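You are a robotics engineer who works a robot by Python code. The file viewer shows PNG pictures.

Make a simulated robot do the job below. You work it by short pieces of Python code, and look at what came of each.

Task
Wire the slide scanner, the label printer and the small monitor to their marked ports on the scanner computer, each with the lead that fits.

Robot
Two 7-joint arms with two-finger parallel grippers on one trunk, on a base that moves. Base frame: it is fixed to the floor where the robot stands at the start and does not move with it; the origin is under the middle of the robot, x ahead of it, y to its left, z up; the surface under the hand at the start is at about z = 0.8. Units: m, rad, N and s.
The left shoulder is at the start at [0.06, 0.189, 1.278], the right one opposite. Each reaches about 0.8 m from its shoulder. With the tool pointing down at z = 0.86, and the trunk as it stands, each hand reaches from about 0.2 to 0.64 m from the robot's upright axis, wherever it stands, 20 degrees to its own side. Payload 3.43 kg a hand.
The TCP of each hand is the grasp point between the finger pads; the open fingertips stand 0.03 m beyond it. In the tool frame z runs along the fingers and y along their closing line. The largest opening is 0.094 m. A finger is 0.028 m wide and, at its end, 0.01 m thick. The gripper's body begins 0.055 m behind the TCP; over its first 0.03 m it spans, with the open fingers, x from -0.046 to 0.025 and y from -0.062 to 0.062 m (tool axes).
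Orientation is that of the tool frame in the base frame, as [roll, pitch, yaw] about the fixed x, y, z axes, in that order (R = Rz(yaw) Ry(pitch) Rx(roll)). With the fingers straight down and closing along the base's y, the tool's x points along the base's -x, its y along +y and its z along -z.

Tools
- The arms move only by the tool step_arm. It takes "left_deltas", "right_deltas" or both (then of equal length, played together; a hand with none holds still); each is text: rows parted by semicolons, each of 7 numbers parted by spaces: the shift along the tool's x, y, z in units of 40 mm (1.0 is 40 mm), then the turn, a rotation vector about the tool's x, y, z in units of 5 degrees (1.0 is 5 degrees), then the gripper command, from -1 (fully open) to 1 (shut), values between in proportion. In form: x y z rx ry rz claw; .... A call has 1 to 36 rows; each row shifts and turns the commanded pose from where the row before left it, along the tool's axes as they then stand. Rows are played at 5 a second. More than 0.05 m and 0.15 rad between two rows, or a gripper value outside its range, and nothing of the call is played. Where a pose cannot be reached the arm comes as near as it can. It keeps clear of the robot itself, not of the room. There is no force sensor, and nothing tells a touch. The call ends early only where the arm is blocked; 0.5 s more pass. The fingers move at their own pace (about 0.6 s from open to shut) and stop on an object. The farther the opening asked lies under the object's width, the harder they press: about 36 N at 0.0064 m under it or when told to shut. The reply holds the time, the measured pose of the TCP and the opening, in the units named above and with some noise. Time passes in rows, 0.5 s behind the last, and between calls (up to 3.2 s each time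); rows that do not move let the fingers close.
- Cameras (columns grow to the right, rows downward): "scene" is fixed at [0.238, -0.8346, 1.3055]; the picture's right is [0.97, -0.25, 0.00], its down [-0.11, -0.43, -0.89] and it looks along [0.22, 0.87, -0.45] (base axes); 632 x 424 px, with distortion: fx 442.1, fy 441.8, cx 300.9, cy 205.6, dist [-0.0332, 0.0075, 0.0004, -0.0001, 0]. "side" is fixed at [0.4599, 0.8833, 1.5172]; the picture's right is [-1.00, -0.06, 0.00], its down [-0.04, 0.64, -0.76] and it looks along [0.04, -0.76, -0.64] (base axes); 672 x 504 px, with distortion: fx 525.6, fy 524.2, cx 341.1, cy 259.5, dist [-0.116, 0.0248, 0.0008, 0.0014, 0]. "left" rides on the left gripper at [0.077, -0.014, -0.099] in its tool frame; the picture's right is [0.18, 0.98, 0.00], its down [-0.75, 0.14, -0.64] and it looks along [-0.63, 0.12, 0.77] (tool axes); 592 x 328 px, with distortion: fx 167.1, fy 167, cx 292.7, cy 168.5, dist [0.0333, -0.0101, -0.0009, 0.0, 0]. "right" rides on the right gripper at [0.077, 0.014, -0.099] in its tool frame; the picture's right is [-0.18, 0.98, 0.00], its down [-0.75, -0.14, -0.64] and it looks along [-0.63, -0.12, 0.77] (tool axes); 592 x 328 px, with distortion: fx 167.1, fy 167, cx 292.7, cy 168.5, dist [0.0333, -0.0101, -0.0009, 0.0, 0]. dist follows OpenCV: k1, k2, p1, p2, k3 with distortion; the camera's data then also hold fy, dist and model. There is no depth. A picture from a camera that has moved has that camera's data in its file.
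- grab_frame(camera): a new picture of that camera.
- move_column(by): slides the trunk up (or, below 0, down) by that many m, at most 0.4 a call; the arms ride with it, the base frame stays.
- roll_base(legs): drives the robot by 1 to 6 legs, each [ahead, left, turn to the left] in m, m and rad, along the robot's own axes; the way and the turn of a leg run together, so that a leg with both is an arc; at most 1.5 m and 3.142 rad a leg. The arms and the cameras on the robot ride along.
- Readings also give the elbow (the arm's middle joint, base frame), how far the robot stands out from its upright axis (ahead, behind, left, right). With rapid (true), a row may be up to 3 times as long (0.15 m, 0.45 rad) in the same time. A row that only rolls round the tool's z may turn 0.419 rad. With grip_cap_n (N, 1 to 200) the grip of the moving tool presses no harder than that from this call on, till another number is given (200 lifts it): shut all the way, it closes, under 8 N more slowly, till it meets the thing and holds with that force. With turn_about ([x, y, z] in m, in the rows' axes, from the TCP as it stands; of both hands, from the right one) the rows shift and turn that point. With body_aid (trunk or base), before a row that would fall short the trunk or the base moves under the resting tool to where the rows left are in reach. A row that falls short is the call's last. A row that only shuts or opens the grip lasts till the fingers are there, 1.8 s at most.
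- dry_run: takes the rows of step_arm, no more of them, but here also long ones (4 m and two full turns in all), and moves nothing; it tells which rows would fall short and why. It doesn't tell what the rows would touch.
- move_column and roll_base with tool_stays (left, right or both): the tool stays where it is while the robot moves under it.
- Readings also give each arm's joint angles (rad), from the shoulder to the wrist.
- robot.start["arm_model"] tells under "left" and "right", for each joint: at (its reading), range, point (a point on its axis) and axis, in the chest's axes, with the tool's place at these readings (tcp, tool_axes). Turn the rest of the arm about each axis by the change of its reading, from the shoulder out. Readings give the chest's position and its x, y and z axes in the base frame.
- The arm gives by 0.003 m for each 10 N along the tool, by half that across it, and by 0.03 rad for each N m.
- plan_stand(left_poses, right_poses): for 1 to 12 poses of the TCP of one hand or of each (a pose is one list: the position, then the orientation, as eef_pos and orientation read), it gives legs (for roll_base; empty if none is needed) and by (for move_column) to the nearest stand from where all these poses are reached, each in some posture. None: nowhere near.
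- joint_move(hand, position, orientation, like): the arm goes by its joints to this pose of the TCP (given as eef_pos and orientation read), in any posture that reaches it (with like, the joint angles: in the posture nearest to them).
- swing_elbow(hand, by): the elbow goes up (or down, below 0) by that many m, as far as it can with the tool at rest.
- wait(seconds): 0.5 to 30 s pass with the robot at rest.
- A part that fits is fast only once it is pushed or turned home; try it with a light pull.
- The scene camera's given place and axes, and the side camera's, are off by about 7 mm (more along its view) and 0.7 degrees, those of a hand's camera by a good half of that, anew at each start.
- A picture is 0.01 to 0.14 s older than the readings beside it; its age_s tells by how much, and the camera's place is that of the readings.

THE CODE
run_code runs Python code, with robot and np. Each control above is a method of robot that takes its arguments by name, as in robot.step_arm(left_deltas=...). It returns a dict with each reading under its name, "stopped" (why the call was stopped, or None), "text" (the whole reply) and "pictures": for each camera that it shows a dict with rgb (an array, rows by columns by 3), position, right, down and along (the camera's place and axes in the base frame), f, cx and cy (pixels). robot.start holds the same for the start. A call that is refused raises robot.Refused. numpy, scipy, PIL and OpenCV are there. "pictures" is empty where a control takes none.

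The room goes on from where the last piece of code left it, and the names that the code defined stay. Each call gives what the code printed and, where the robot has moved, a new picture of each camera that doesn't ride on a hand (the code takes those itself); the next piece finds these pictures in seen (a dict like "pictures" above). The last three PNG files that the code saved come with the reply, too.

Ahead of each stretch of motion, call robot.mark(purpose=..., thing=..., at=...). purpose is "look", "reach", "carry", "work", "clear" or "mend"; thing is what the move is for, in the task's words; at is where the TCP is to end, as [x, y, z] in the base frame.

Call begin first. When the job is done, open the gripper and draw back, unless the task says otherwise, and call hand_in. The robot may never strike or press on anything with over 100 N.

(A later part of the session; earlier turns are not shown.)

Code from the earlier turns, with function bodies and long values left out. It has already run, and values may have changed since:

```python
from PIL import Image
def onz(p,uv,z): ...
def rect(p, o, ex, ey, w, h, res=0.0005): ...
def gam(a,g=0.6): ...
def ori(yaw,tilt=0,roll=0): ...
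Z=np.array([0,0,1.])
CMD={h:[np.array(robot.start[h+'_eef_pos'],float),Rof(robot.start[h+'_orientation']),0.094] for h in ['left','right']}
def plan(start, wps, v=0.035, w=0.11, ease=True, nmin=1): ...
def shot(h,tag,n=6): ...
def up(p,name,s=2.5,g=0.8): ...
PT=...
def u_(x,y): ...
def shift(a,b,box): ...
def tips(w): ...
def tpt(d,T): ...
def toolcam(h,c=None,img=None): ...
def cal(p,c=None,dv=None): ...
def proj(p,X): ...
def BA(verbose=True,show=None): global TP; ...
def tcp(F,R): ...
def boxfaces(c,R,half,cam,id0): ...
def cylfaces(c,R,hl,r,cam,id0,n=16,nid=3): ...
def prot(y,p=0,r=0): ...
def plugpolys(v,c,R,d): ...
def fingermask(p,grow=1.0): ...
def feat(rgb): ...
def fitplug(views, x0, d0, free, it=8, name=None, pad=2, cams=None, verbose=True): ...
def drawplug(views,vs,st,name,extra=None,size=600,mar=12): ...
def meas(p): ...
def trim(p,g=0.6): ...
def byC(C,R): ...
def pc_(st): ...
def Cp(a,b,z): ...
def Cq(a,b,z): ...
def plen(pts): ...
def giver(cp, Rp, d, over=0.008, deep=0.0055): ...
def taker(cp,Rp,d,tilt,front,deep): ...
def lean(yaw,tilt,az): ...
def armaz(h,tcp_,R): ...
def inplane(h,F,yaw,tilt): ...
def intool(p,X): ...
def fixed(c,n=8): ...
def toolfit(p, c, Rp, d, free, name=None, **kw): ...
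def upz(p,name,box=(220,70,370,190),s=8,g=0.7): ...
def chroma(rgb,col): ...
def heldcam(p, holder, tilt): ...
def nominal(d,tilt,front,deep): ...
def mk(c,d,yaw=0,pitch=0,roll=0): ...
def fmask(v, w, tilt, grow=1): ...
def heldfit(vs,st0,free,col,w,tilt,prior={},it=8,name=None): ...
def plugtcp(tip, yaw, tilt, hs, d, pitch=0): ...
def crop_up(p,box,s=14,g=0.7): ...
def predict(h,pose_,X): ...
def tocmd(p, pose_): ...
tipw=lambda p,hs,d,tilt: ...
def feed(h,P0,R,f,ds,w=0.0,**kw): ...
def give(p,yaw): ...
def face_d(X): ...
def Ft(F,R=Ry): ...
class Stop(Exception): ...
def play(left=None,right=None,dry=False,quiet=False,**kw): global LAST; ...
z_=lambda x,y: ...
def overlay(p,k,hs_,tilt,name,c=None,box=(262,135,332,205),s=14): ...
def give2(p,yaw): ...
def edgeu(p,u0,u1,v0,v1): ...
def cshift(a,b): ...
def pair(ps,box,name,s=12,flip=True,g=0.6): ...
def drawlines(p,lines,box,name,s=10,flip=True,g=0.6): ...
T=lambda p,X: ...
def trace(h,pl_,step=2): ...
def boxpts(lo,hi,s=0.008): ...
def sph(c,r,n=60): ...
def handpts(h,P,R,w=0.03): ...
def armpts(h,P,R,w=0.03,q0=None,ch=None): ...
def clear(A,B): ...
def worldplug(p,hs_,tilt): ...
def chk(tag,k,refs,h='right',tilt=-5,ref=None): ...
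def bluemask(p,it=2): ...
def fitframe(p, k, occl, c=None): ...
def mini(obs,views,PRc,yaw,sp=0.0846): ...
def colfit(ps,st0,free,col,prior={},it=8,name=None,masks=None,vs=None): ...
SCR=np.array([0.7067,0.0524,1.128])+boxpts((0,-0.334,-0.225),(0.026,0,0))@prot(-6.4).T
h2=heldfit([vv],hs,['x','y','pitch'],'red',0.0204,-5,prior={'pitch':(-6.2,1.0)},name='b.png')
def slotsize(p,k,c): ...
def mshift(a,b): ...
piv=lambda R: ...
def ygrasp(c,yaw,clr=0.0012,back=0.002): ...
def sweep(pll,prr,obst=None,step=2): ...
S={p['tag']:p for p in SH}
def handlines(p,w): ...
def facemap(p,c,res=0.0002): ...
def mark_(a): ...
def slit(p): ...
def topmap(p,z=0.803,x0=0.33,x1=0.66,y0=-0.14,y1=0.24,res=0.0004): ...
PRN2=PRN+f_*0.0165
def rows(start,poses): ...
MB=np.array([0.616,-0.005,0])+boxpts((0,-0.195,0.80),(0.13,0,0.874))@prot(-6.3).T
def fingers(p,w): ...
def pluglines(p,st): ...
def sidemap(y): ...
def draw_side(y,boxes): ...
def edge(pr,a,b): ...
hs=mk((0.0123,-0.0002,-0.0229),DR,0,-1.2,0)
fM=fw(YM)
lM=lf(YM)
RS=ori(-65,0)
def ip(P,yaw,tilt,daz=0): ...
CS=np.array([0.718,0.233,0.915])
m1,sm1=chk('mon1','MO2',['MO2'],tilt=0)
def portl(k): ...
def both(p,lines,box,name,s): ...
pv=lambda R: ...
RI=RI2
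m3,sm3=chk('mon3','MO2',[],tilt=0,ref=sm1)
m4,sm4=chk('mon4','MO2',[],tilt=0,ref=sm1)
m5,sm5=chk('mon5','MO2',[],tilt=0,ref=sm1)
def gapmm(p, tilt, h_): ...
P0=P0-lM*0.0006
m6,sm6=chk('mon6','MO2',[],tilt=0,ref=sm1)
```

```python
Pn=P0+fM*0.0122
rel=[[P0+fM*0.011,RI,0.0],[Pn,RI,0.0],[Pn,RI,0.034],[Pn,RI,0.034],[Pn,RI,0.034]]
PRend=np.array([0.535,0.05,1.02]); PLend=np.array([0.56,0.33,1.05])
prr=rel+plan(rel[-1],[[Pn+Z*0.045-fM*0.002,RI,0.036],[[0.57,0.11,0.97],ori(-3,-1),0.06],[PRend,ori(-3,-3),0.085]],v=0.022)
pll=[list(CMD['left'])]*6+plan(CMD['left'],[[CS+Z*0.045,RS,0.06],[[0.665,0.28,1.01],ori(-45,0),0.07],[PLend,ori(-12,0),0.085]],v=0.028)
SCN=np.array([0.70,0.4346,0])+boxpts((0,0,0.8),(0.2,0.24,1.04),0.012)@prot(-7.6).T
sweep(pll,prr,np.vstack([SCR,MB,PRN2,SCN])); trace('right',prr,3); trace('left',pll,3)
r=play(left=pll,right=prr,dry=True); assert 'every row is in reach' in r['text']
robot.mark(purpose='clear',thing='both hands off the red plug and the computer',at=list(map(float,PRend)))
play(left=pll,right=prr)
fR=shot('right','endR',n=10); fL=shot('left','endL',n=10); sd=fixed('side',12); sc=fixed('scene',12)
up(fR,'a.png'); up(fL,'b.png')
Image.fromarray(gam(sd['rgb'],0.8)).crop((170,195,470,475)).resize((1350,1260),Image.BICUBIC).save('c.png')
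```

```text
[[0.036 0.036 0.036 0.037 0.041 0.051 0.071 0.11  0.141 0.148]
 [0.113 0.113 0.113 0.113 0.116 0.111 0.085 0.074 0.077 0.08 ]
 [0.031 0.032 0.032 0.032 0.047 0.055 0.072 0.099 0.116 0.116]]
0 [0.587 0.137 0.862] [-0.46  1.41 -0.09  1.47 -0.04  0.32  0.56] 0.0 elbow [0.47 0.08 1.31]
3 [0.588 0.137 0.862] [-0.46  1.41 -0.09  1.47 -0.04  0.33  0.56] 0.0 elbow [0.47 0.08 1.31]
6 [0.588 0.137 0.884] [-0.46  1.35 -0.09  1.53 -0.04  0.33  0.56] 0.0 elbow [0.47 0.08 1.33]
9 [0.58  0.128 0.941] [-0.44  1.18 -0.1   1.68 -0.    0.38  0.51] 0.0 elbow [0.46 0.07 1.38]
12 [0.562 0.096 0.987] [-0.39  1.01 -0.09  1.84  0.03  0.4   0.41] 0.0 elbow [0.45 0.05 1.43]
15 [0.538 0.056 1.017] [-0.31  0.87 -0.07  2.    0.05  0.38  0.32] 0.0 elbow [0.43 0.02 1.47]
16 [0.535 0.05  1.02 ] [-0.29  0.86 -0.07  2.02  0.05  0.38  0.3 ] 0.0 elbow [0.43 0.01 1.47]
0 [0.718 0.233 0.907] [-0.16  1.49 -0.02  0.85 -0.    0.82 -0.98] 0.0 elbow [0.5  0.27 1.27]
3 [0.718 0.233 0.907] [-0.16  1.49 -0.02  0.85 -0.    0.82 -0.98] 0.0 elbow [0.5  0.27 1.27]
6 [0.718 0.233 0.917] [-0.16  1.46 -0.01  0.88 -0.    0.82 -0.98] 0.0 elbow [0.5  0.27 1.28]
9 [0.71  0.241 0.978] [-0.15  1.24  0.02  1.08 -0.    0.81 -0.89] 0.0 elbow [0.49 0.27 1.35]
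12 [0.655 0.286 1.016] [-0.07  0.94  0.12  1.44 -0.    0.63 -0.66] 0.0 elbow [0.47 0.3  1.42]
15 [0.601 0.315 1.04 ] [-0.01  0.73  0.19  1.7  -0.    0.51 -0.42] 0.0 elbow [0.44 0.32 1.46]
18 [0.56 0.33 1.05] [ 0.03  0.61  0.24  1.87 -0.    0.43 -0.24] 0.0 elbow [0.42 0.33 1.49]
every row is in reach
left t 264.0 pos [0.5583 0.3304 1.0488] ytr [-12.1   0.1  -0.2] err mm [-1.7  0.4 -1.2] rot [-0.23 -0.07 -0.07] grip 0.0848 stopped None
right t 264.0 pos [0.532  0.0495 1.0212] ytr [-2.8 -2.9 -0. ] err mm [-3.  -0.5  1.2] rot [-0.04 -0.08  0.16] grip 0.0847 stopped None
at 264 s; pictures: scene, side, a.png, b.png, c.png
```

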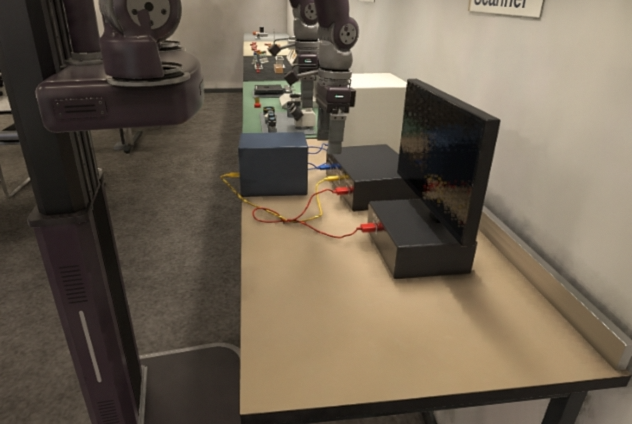

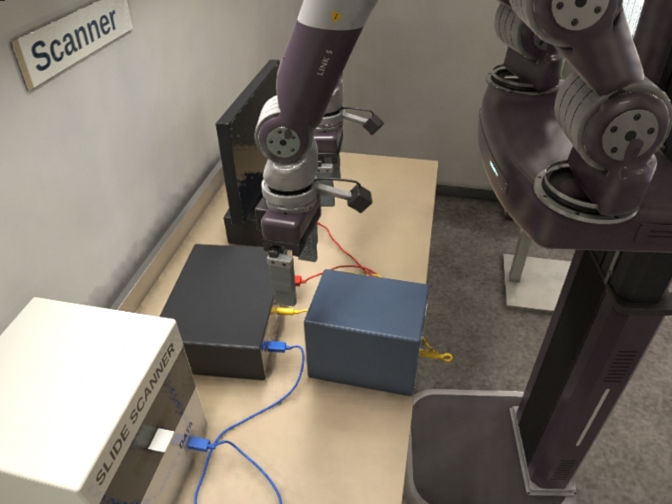

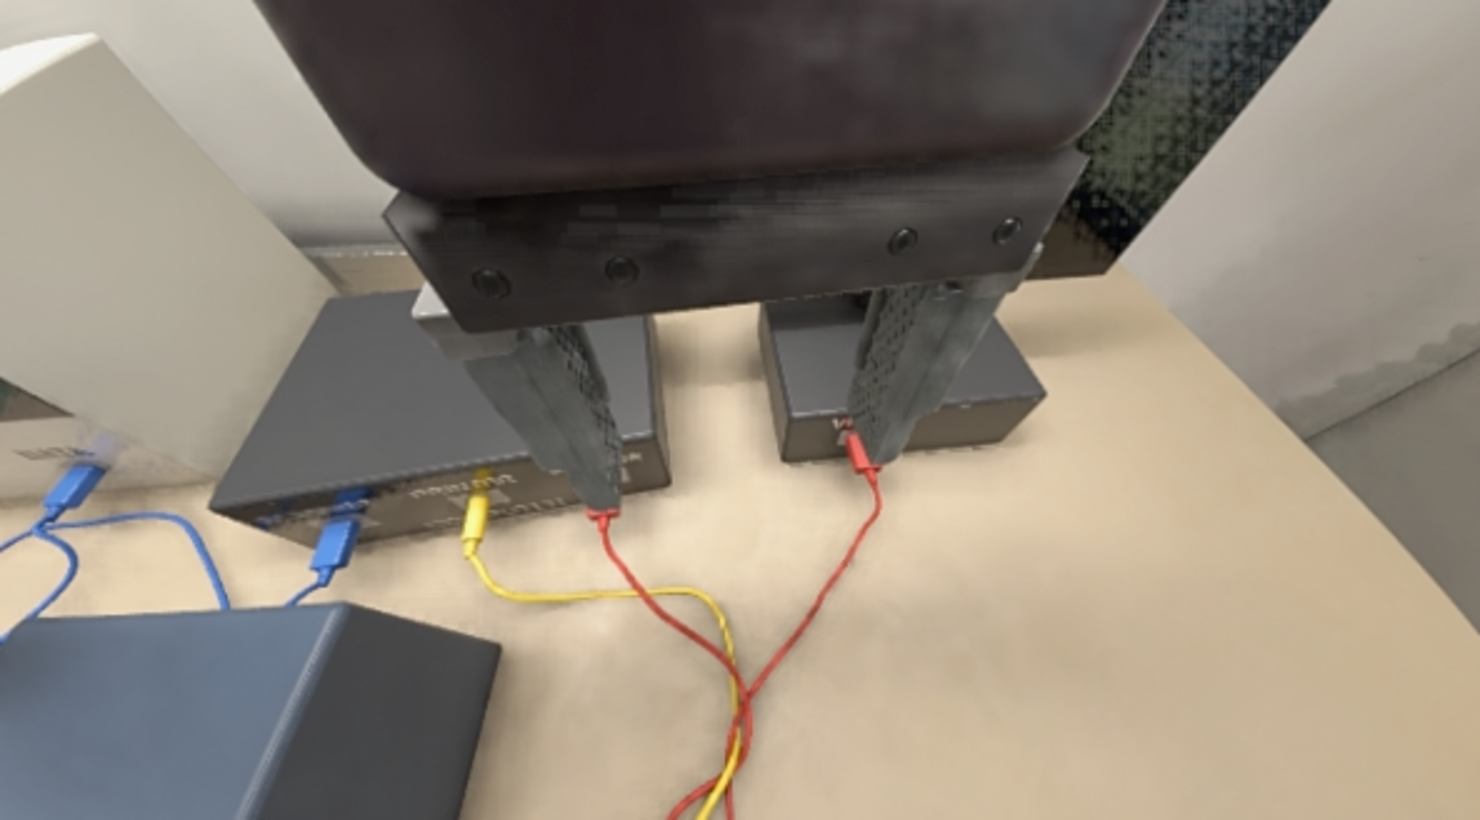

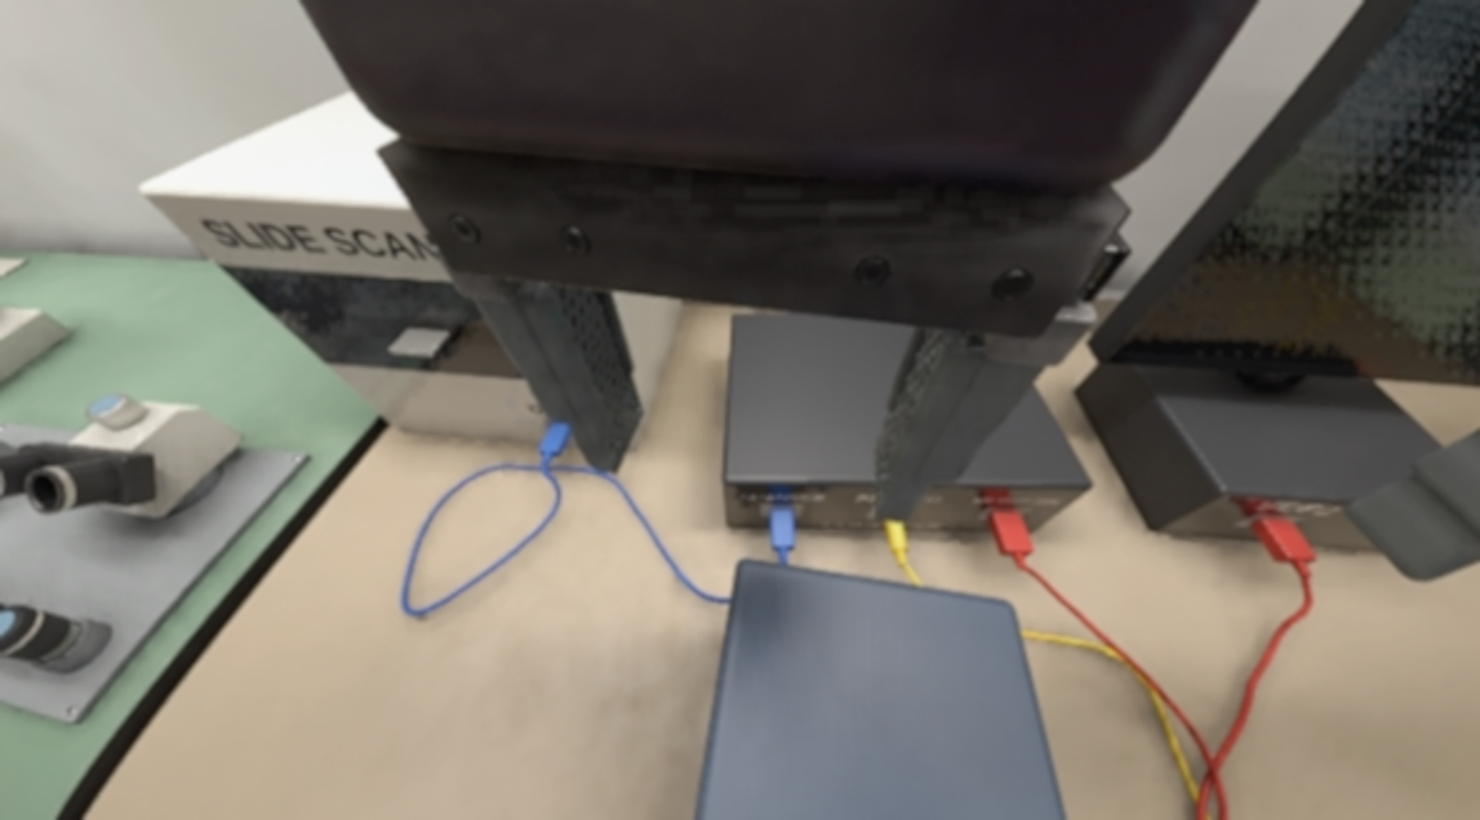

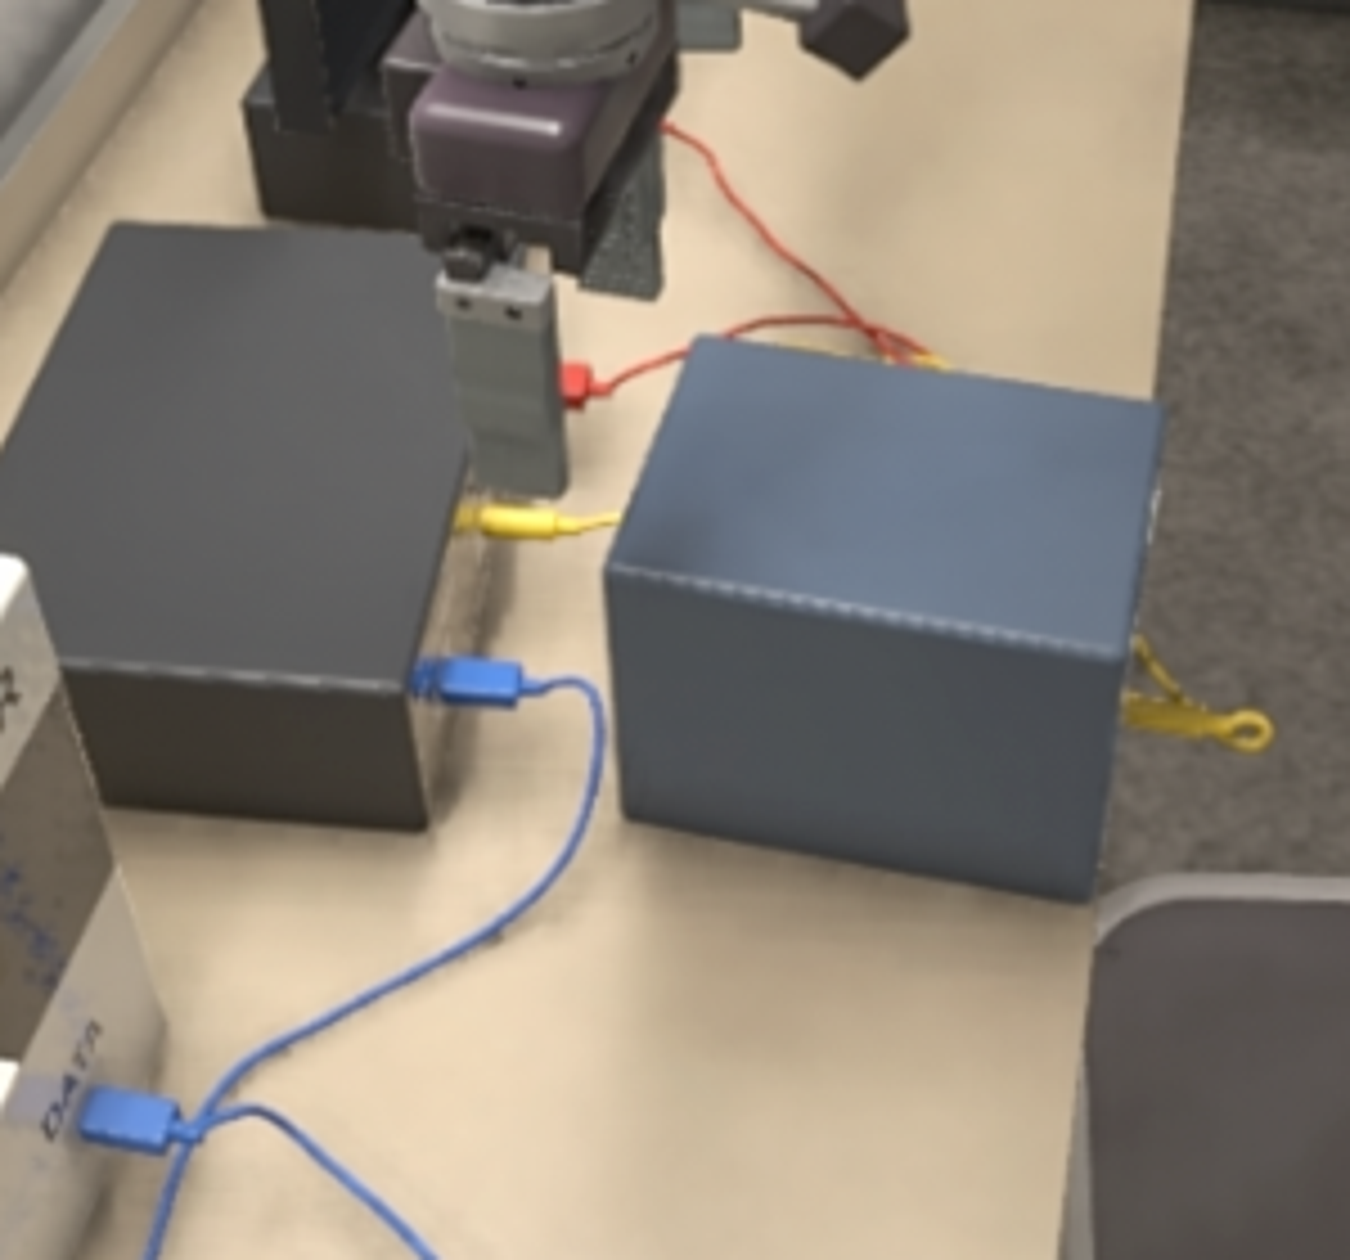

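```python
def crop(p,c,hw,flip=False,s=300):
    u,v=np.round(proj(cal(p),np.array(c))).astype(int); im=Image.fromarray(gam(p['rgb'],0.7)).crop((u-hw,v-hw,u+hw,v+hw)).resize((450,450),Image.BICUBIC); return np.array(im.rotate(180) if flip else im)
t=[crop(fR,[0.70,0.494,0.84],22,True),crop(sd,[0.615,0.305,0.84],16),crop(sd,[0.61,0.22,0.84],16),crop(sd,[0.355,0.305,0.84],18),crop(fL,[0.607,0.135,0.84],16,True),crop(fL,[0.598,-0.061,0.84],20,True)]
Image.fromarray(np.vstack([np.hstack(t[:3]),np.hstack(t[3:])])).save('a.png')
st=robot.start['pictures']
Image.fromarray(np.vstack([np.pad(np.hstack([st['scene']['rgb'],sc['rgb']]),((0,0),(0,80),(0,0))),np.hstack([st['side']['rgb'],sd['rgb']])])).save('b.png')
vs=cal(sd); print('printer corners moved',[np.linalg.norm(onz(vs,uv,0.939)[:2]-PT[k][:2]).round(3) for uv,k in (((170+695/4.5,195+337/4.5),'pb1'),((170+607/4.5,195+565/4.5),'pb2'),((170+1165/4.5,195+403/4.5),'pf1'),((170+1125/4.5,195+655/4.5),'pf2'))])
vl_=cal(fL); print('computer corners moved',[np.linalg.norm(onz(vl_,u_(*uv),0.8846)[:2]-PT[k][:2]).round(3) for uv,k in (((1090,487),'c1'),((725,482),'c2'))])
```

```text
printer corners moved [np.float64(0.026), np.float64(0.026), np.float64(0.025), np.float64(0.026)]
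computer corners moved [np.float64(0.029), np.float64(0.01)]
at 264 s; pictures: a.png, b.png
```

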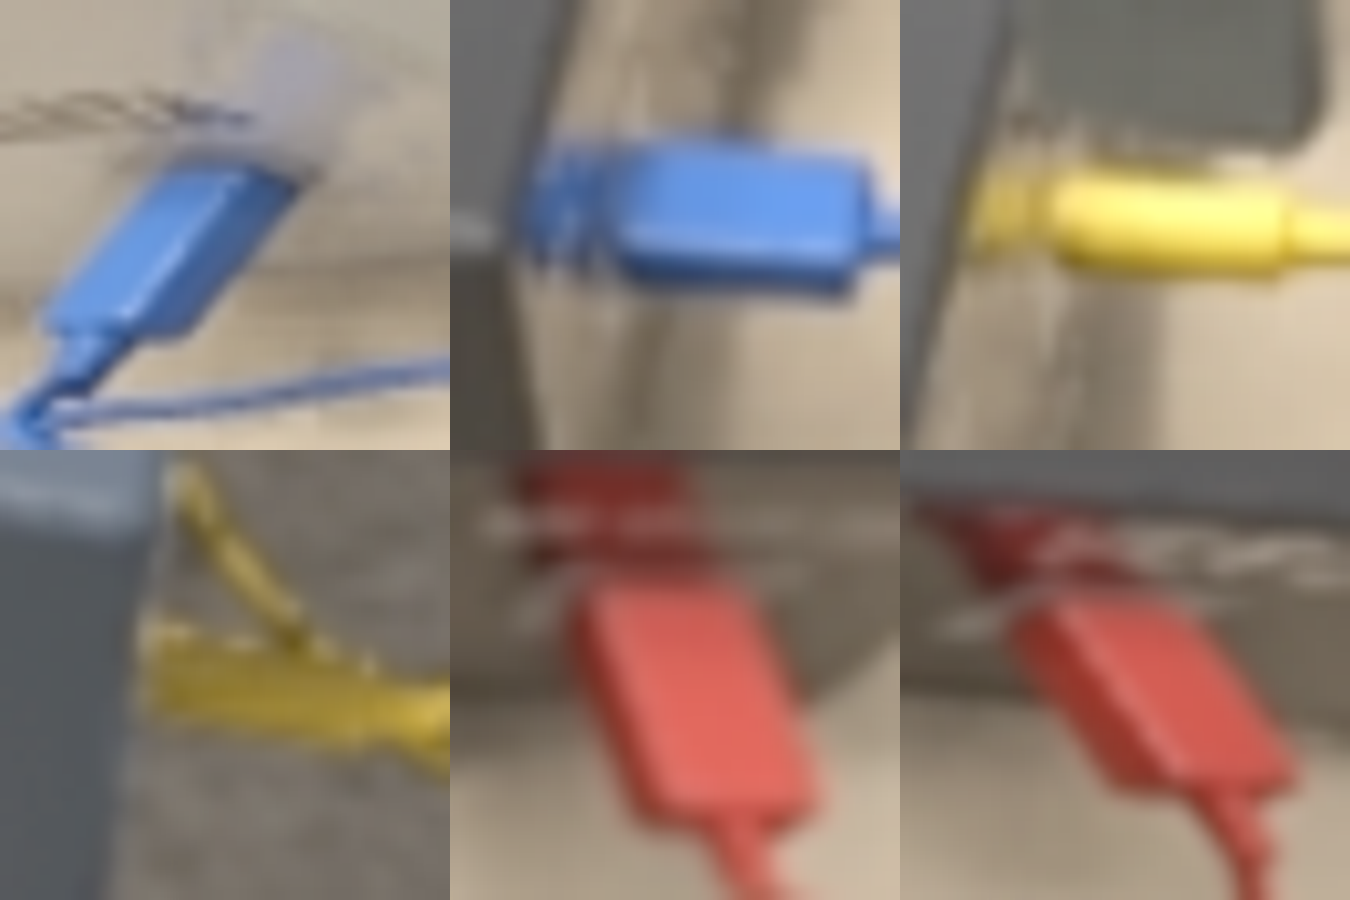

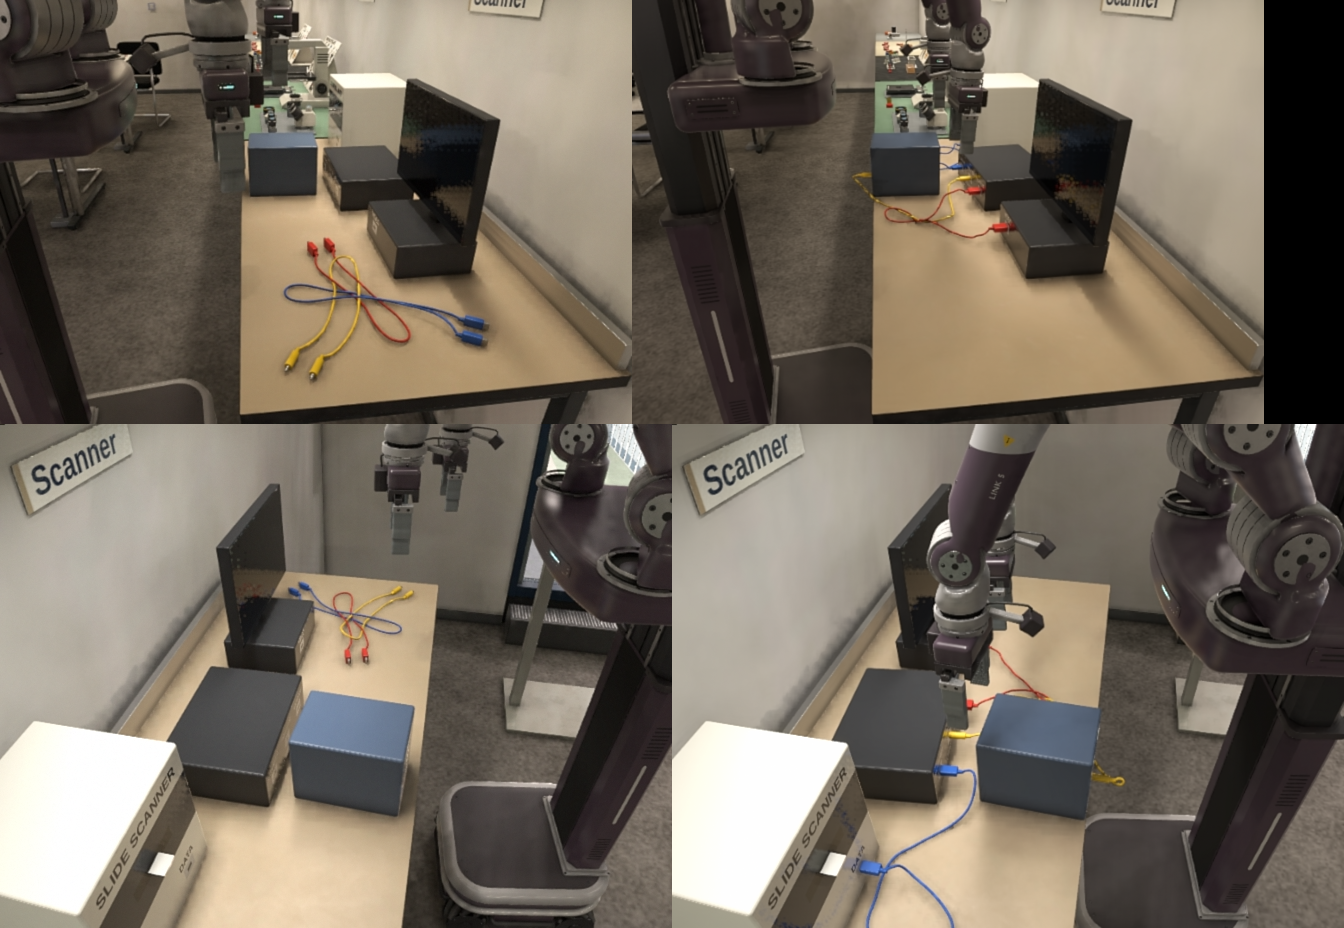

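Request:
hand_in()

```text
Handed in.
```

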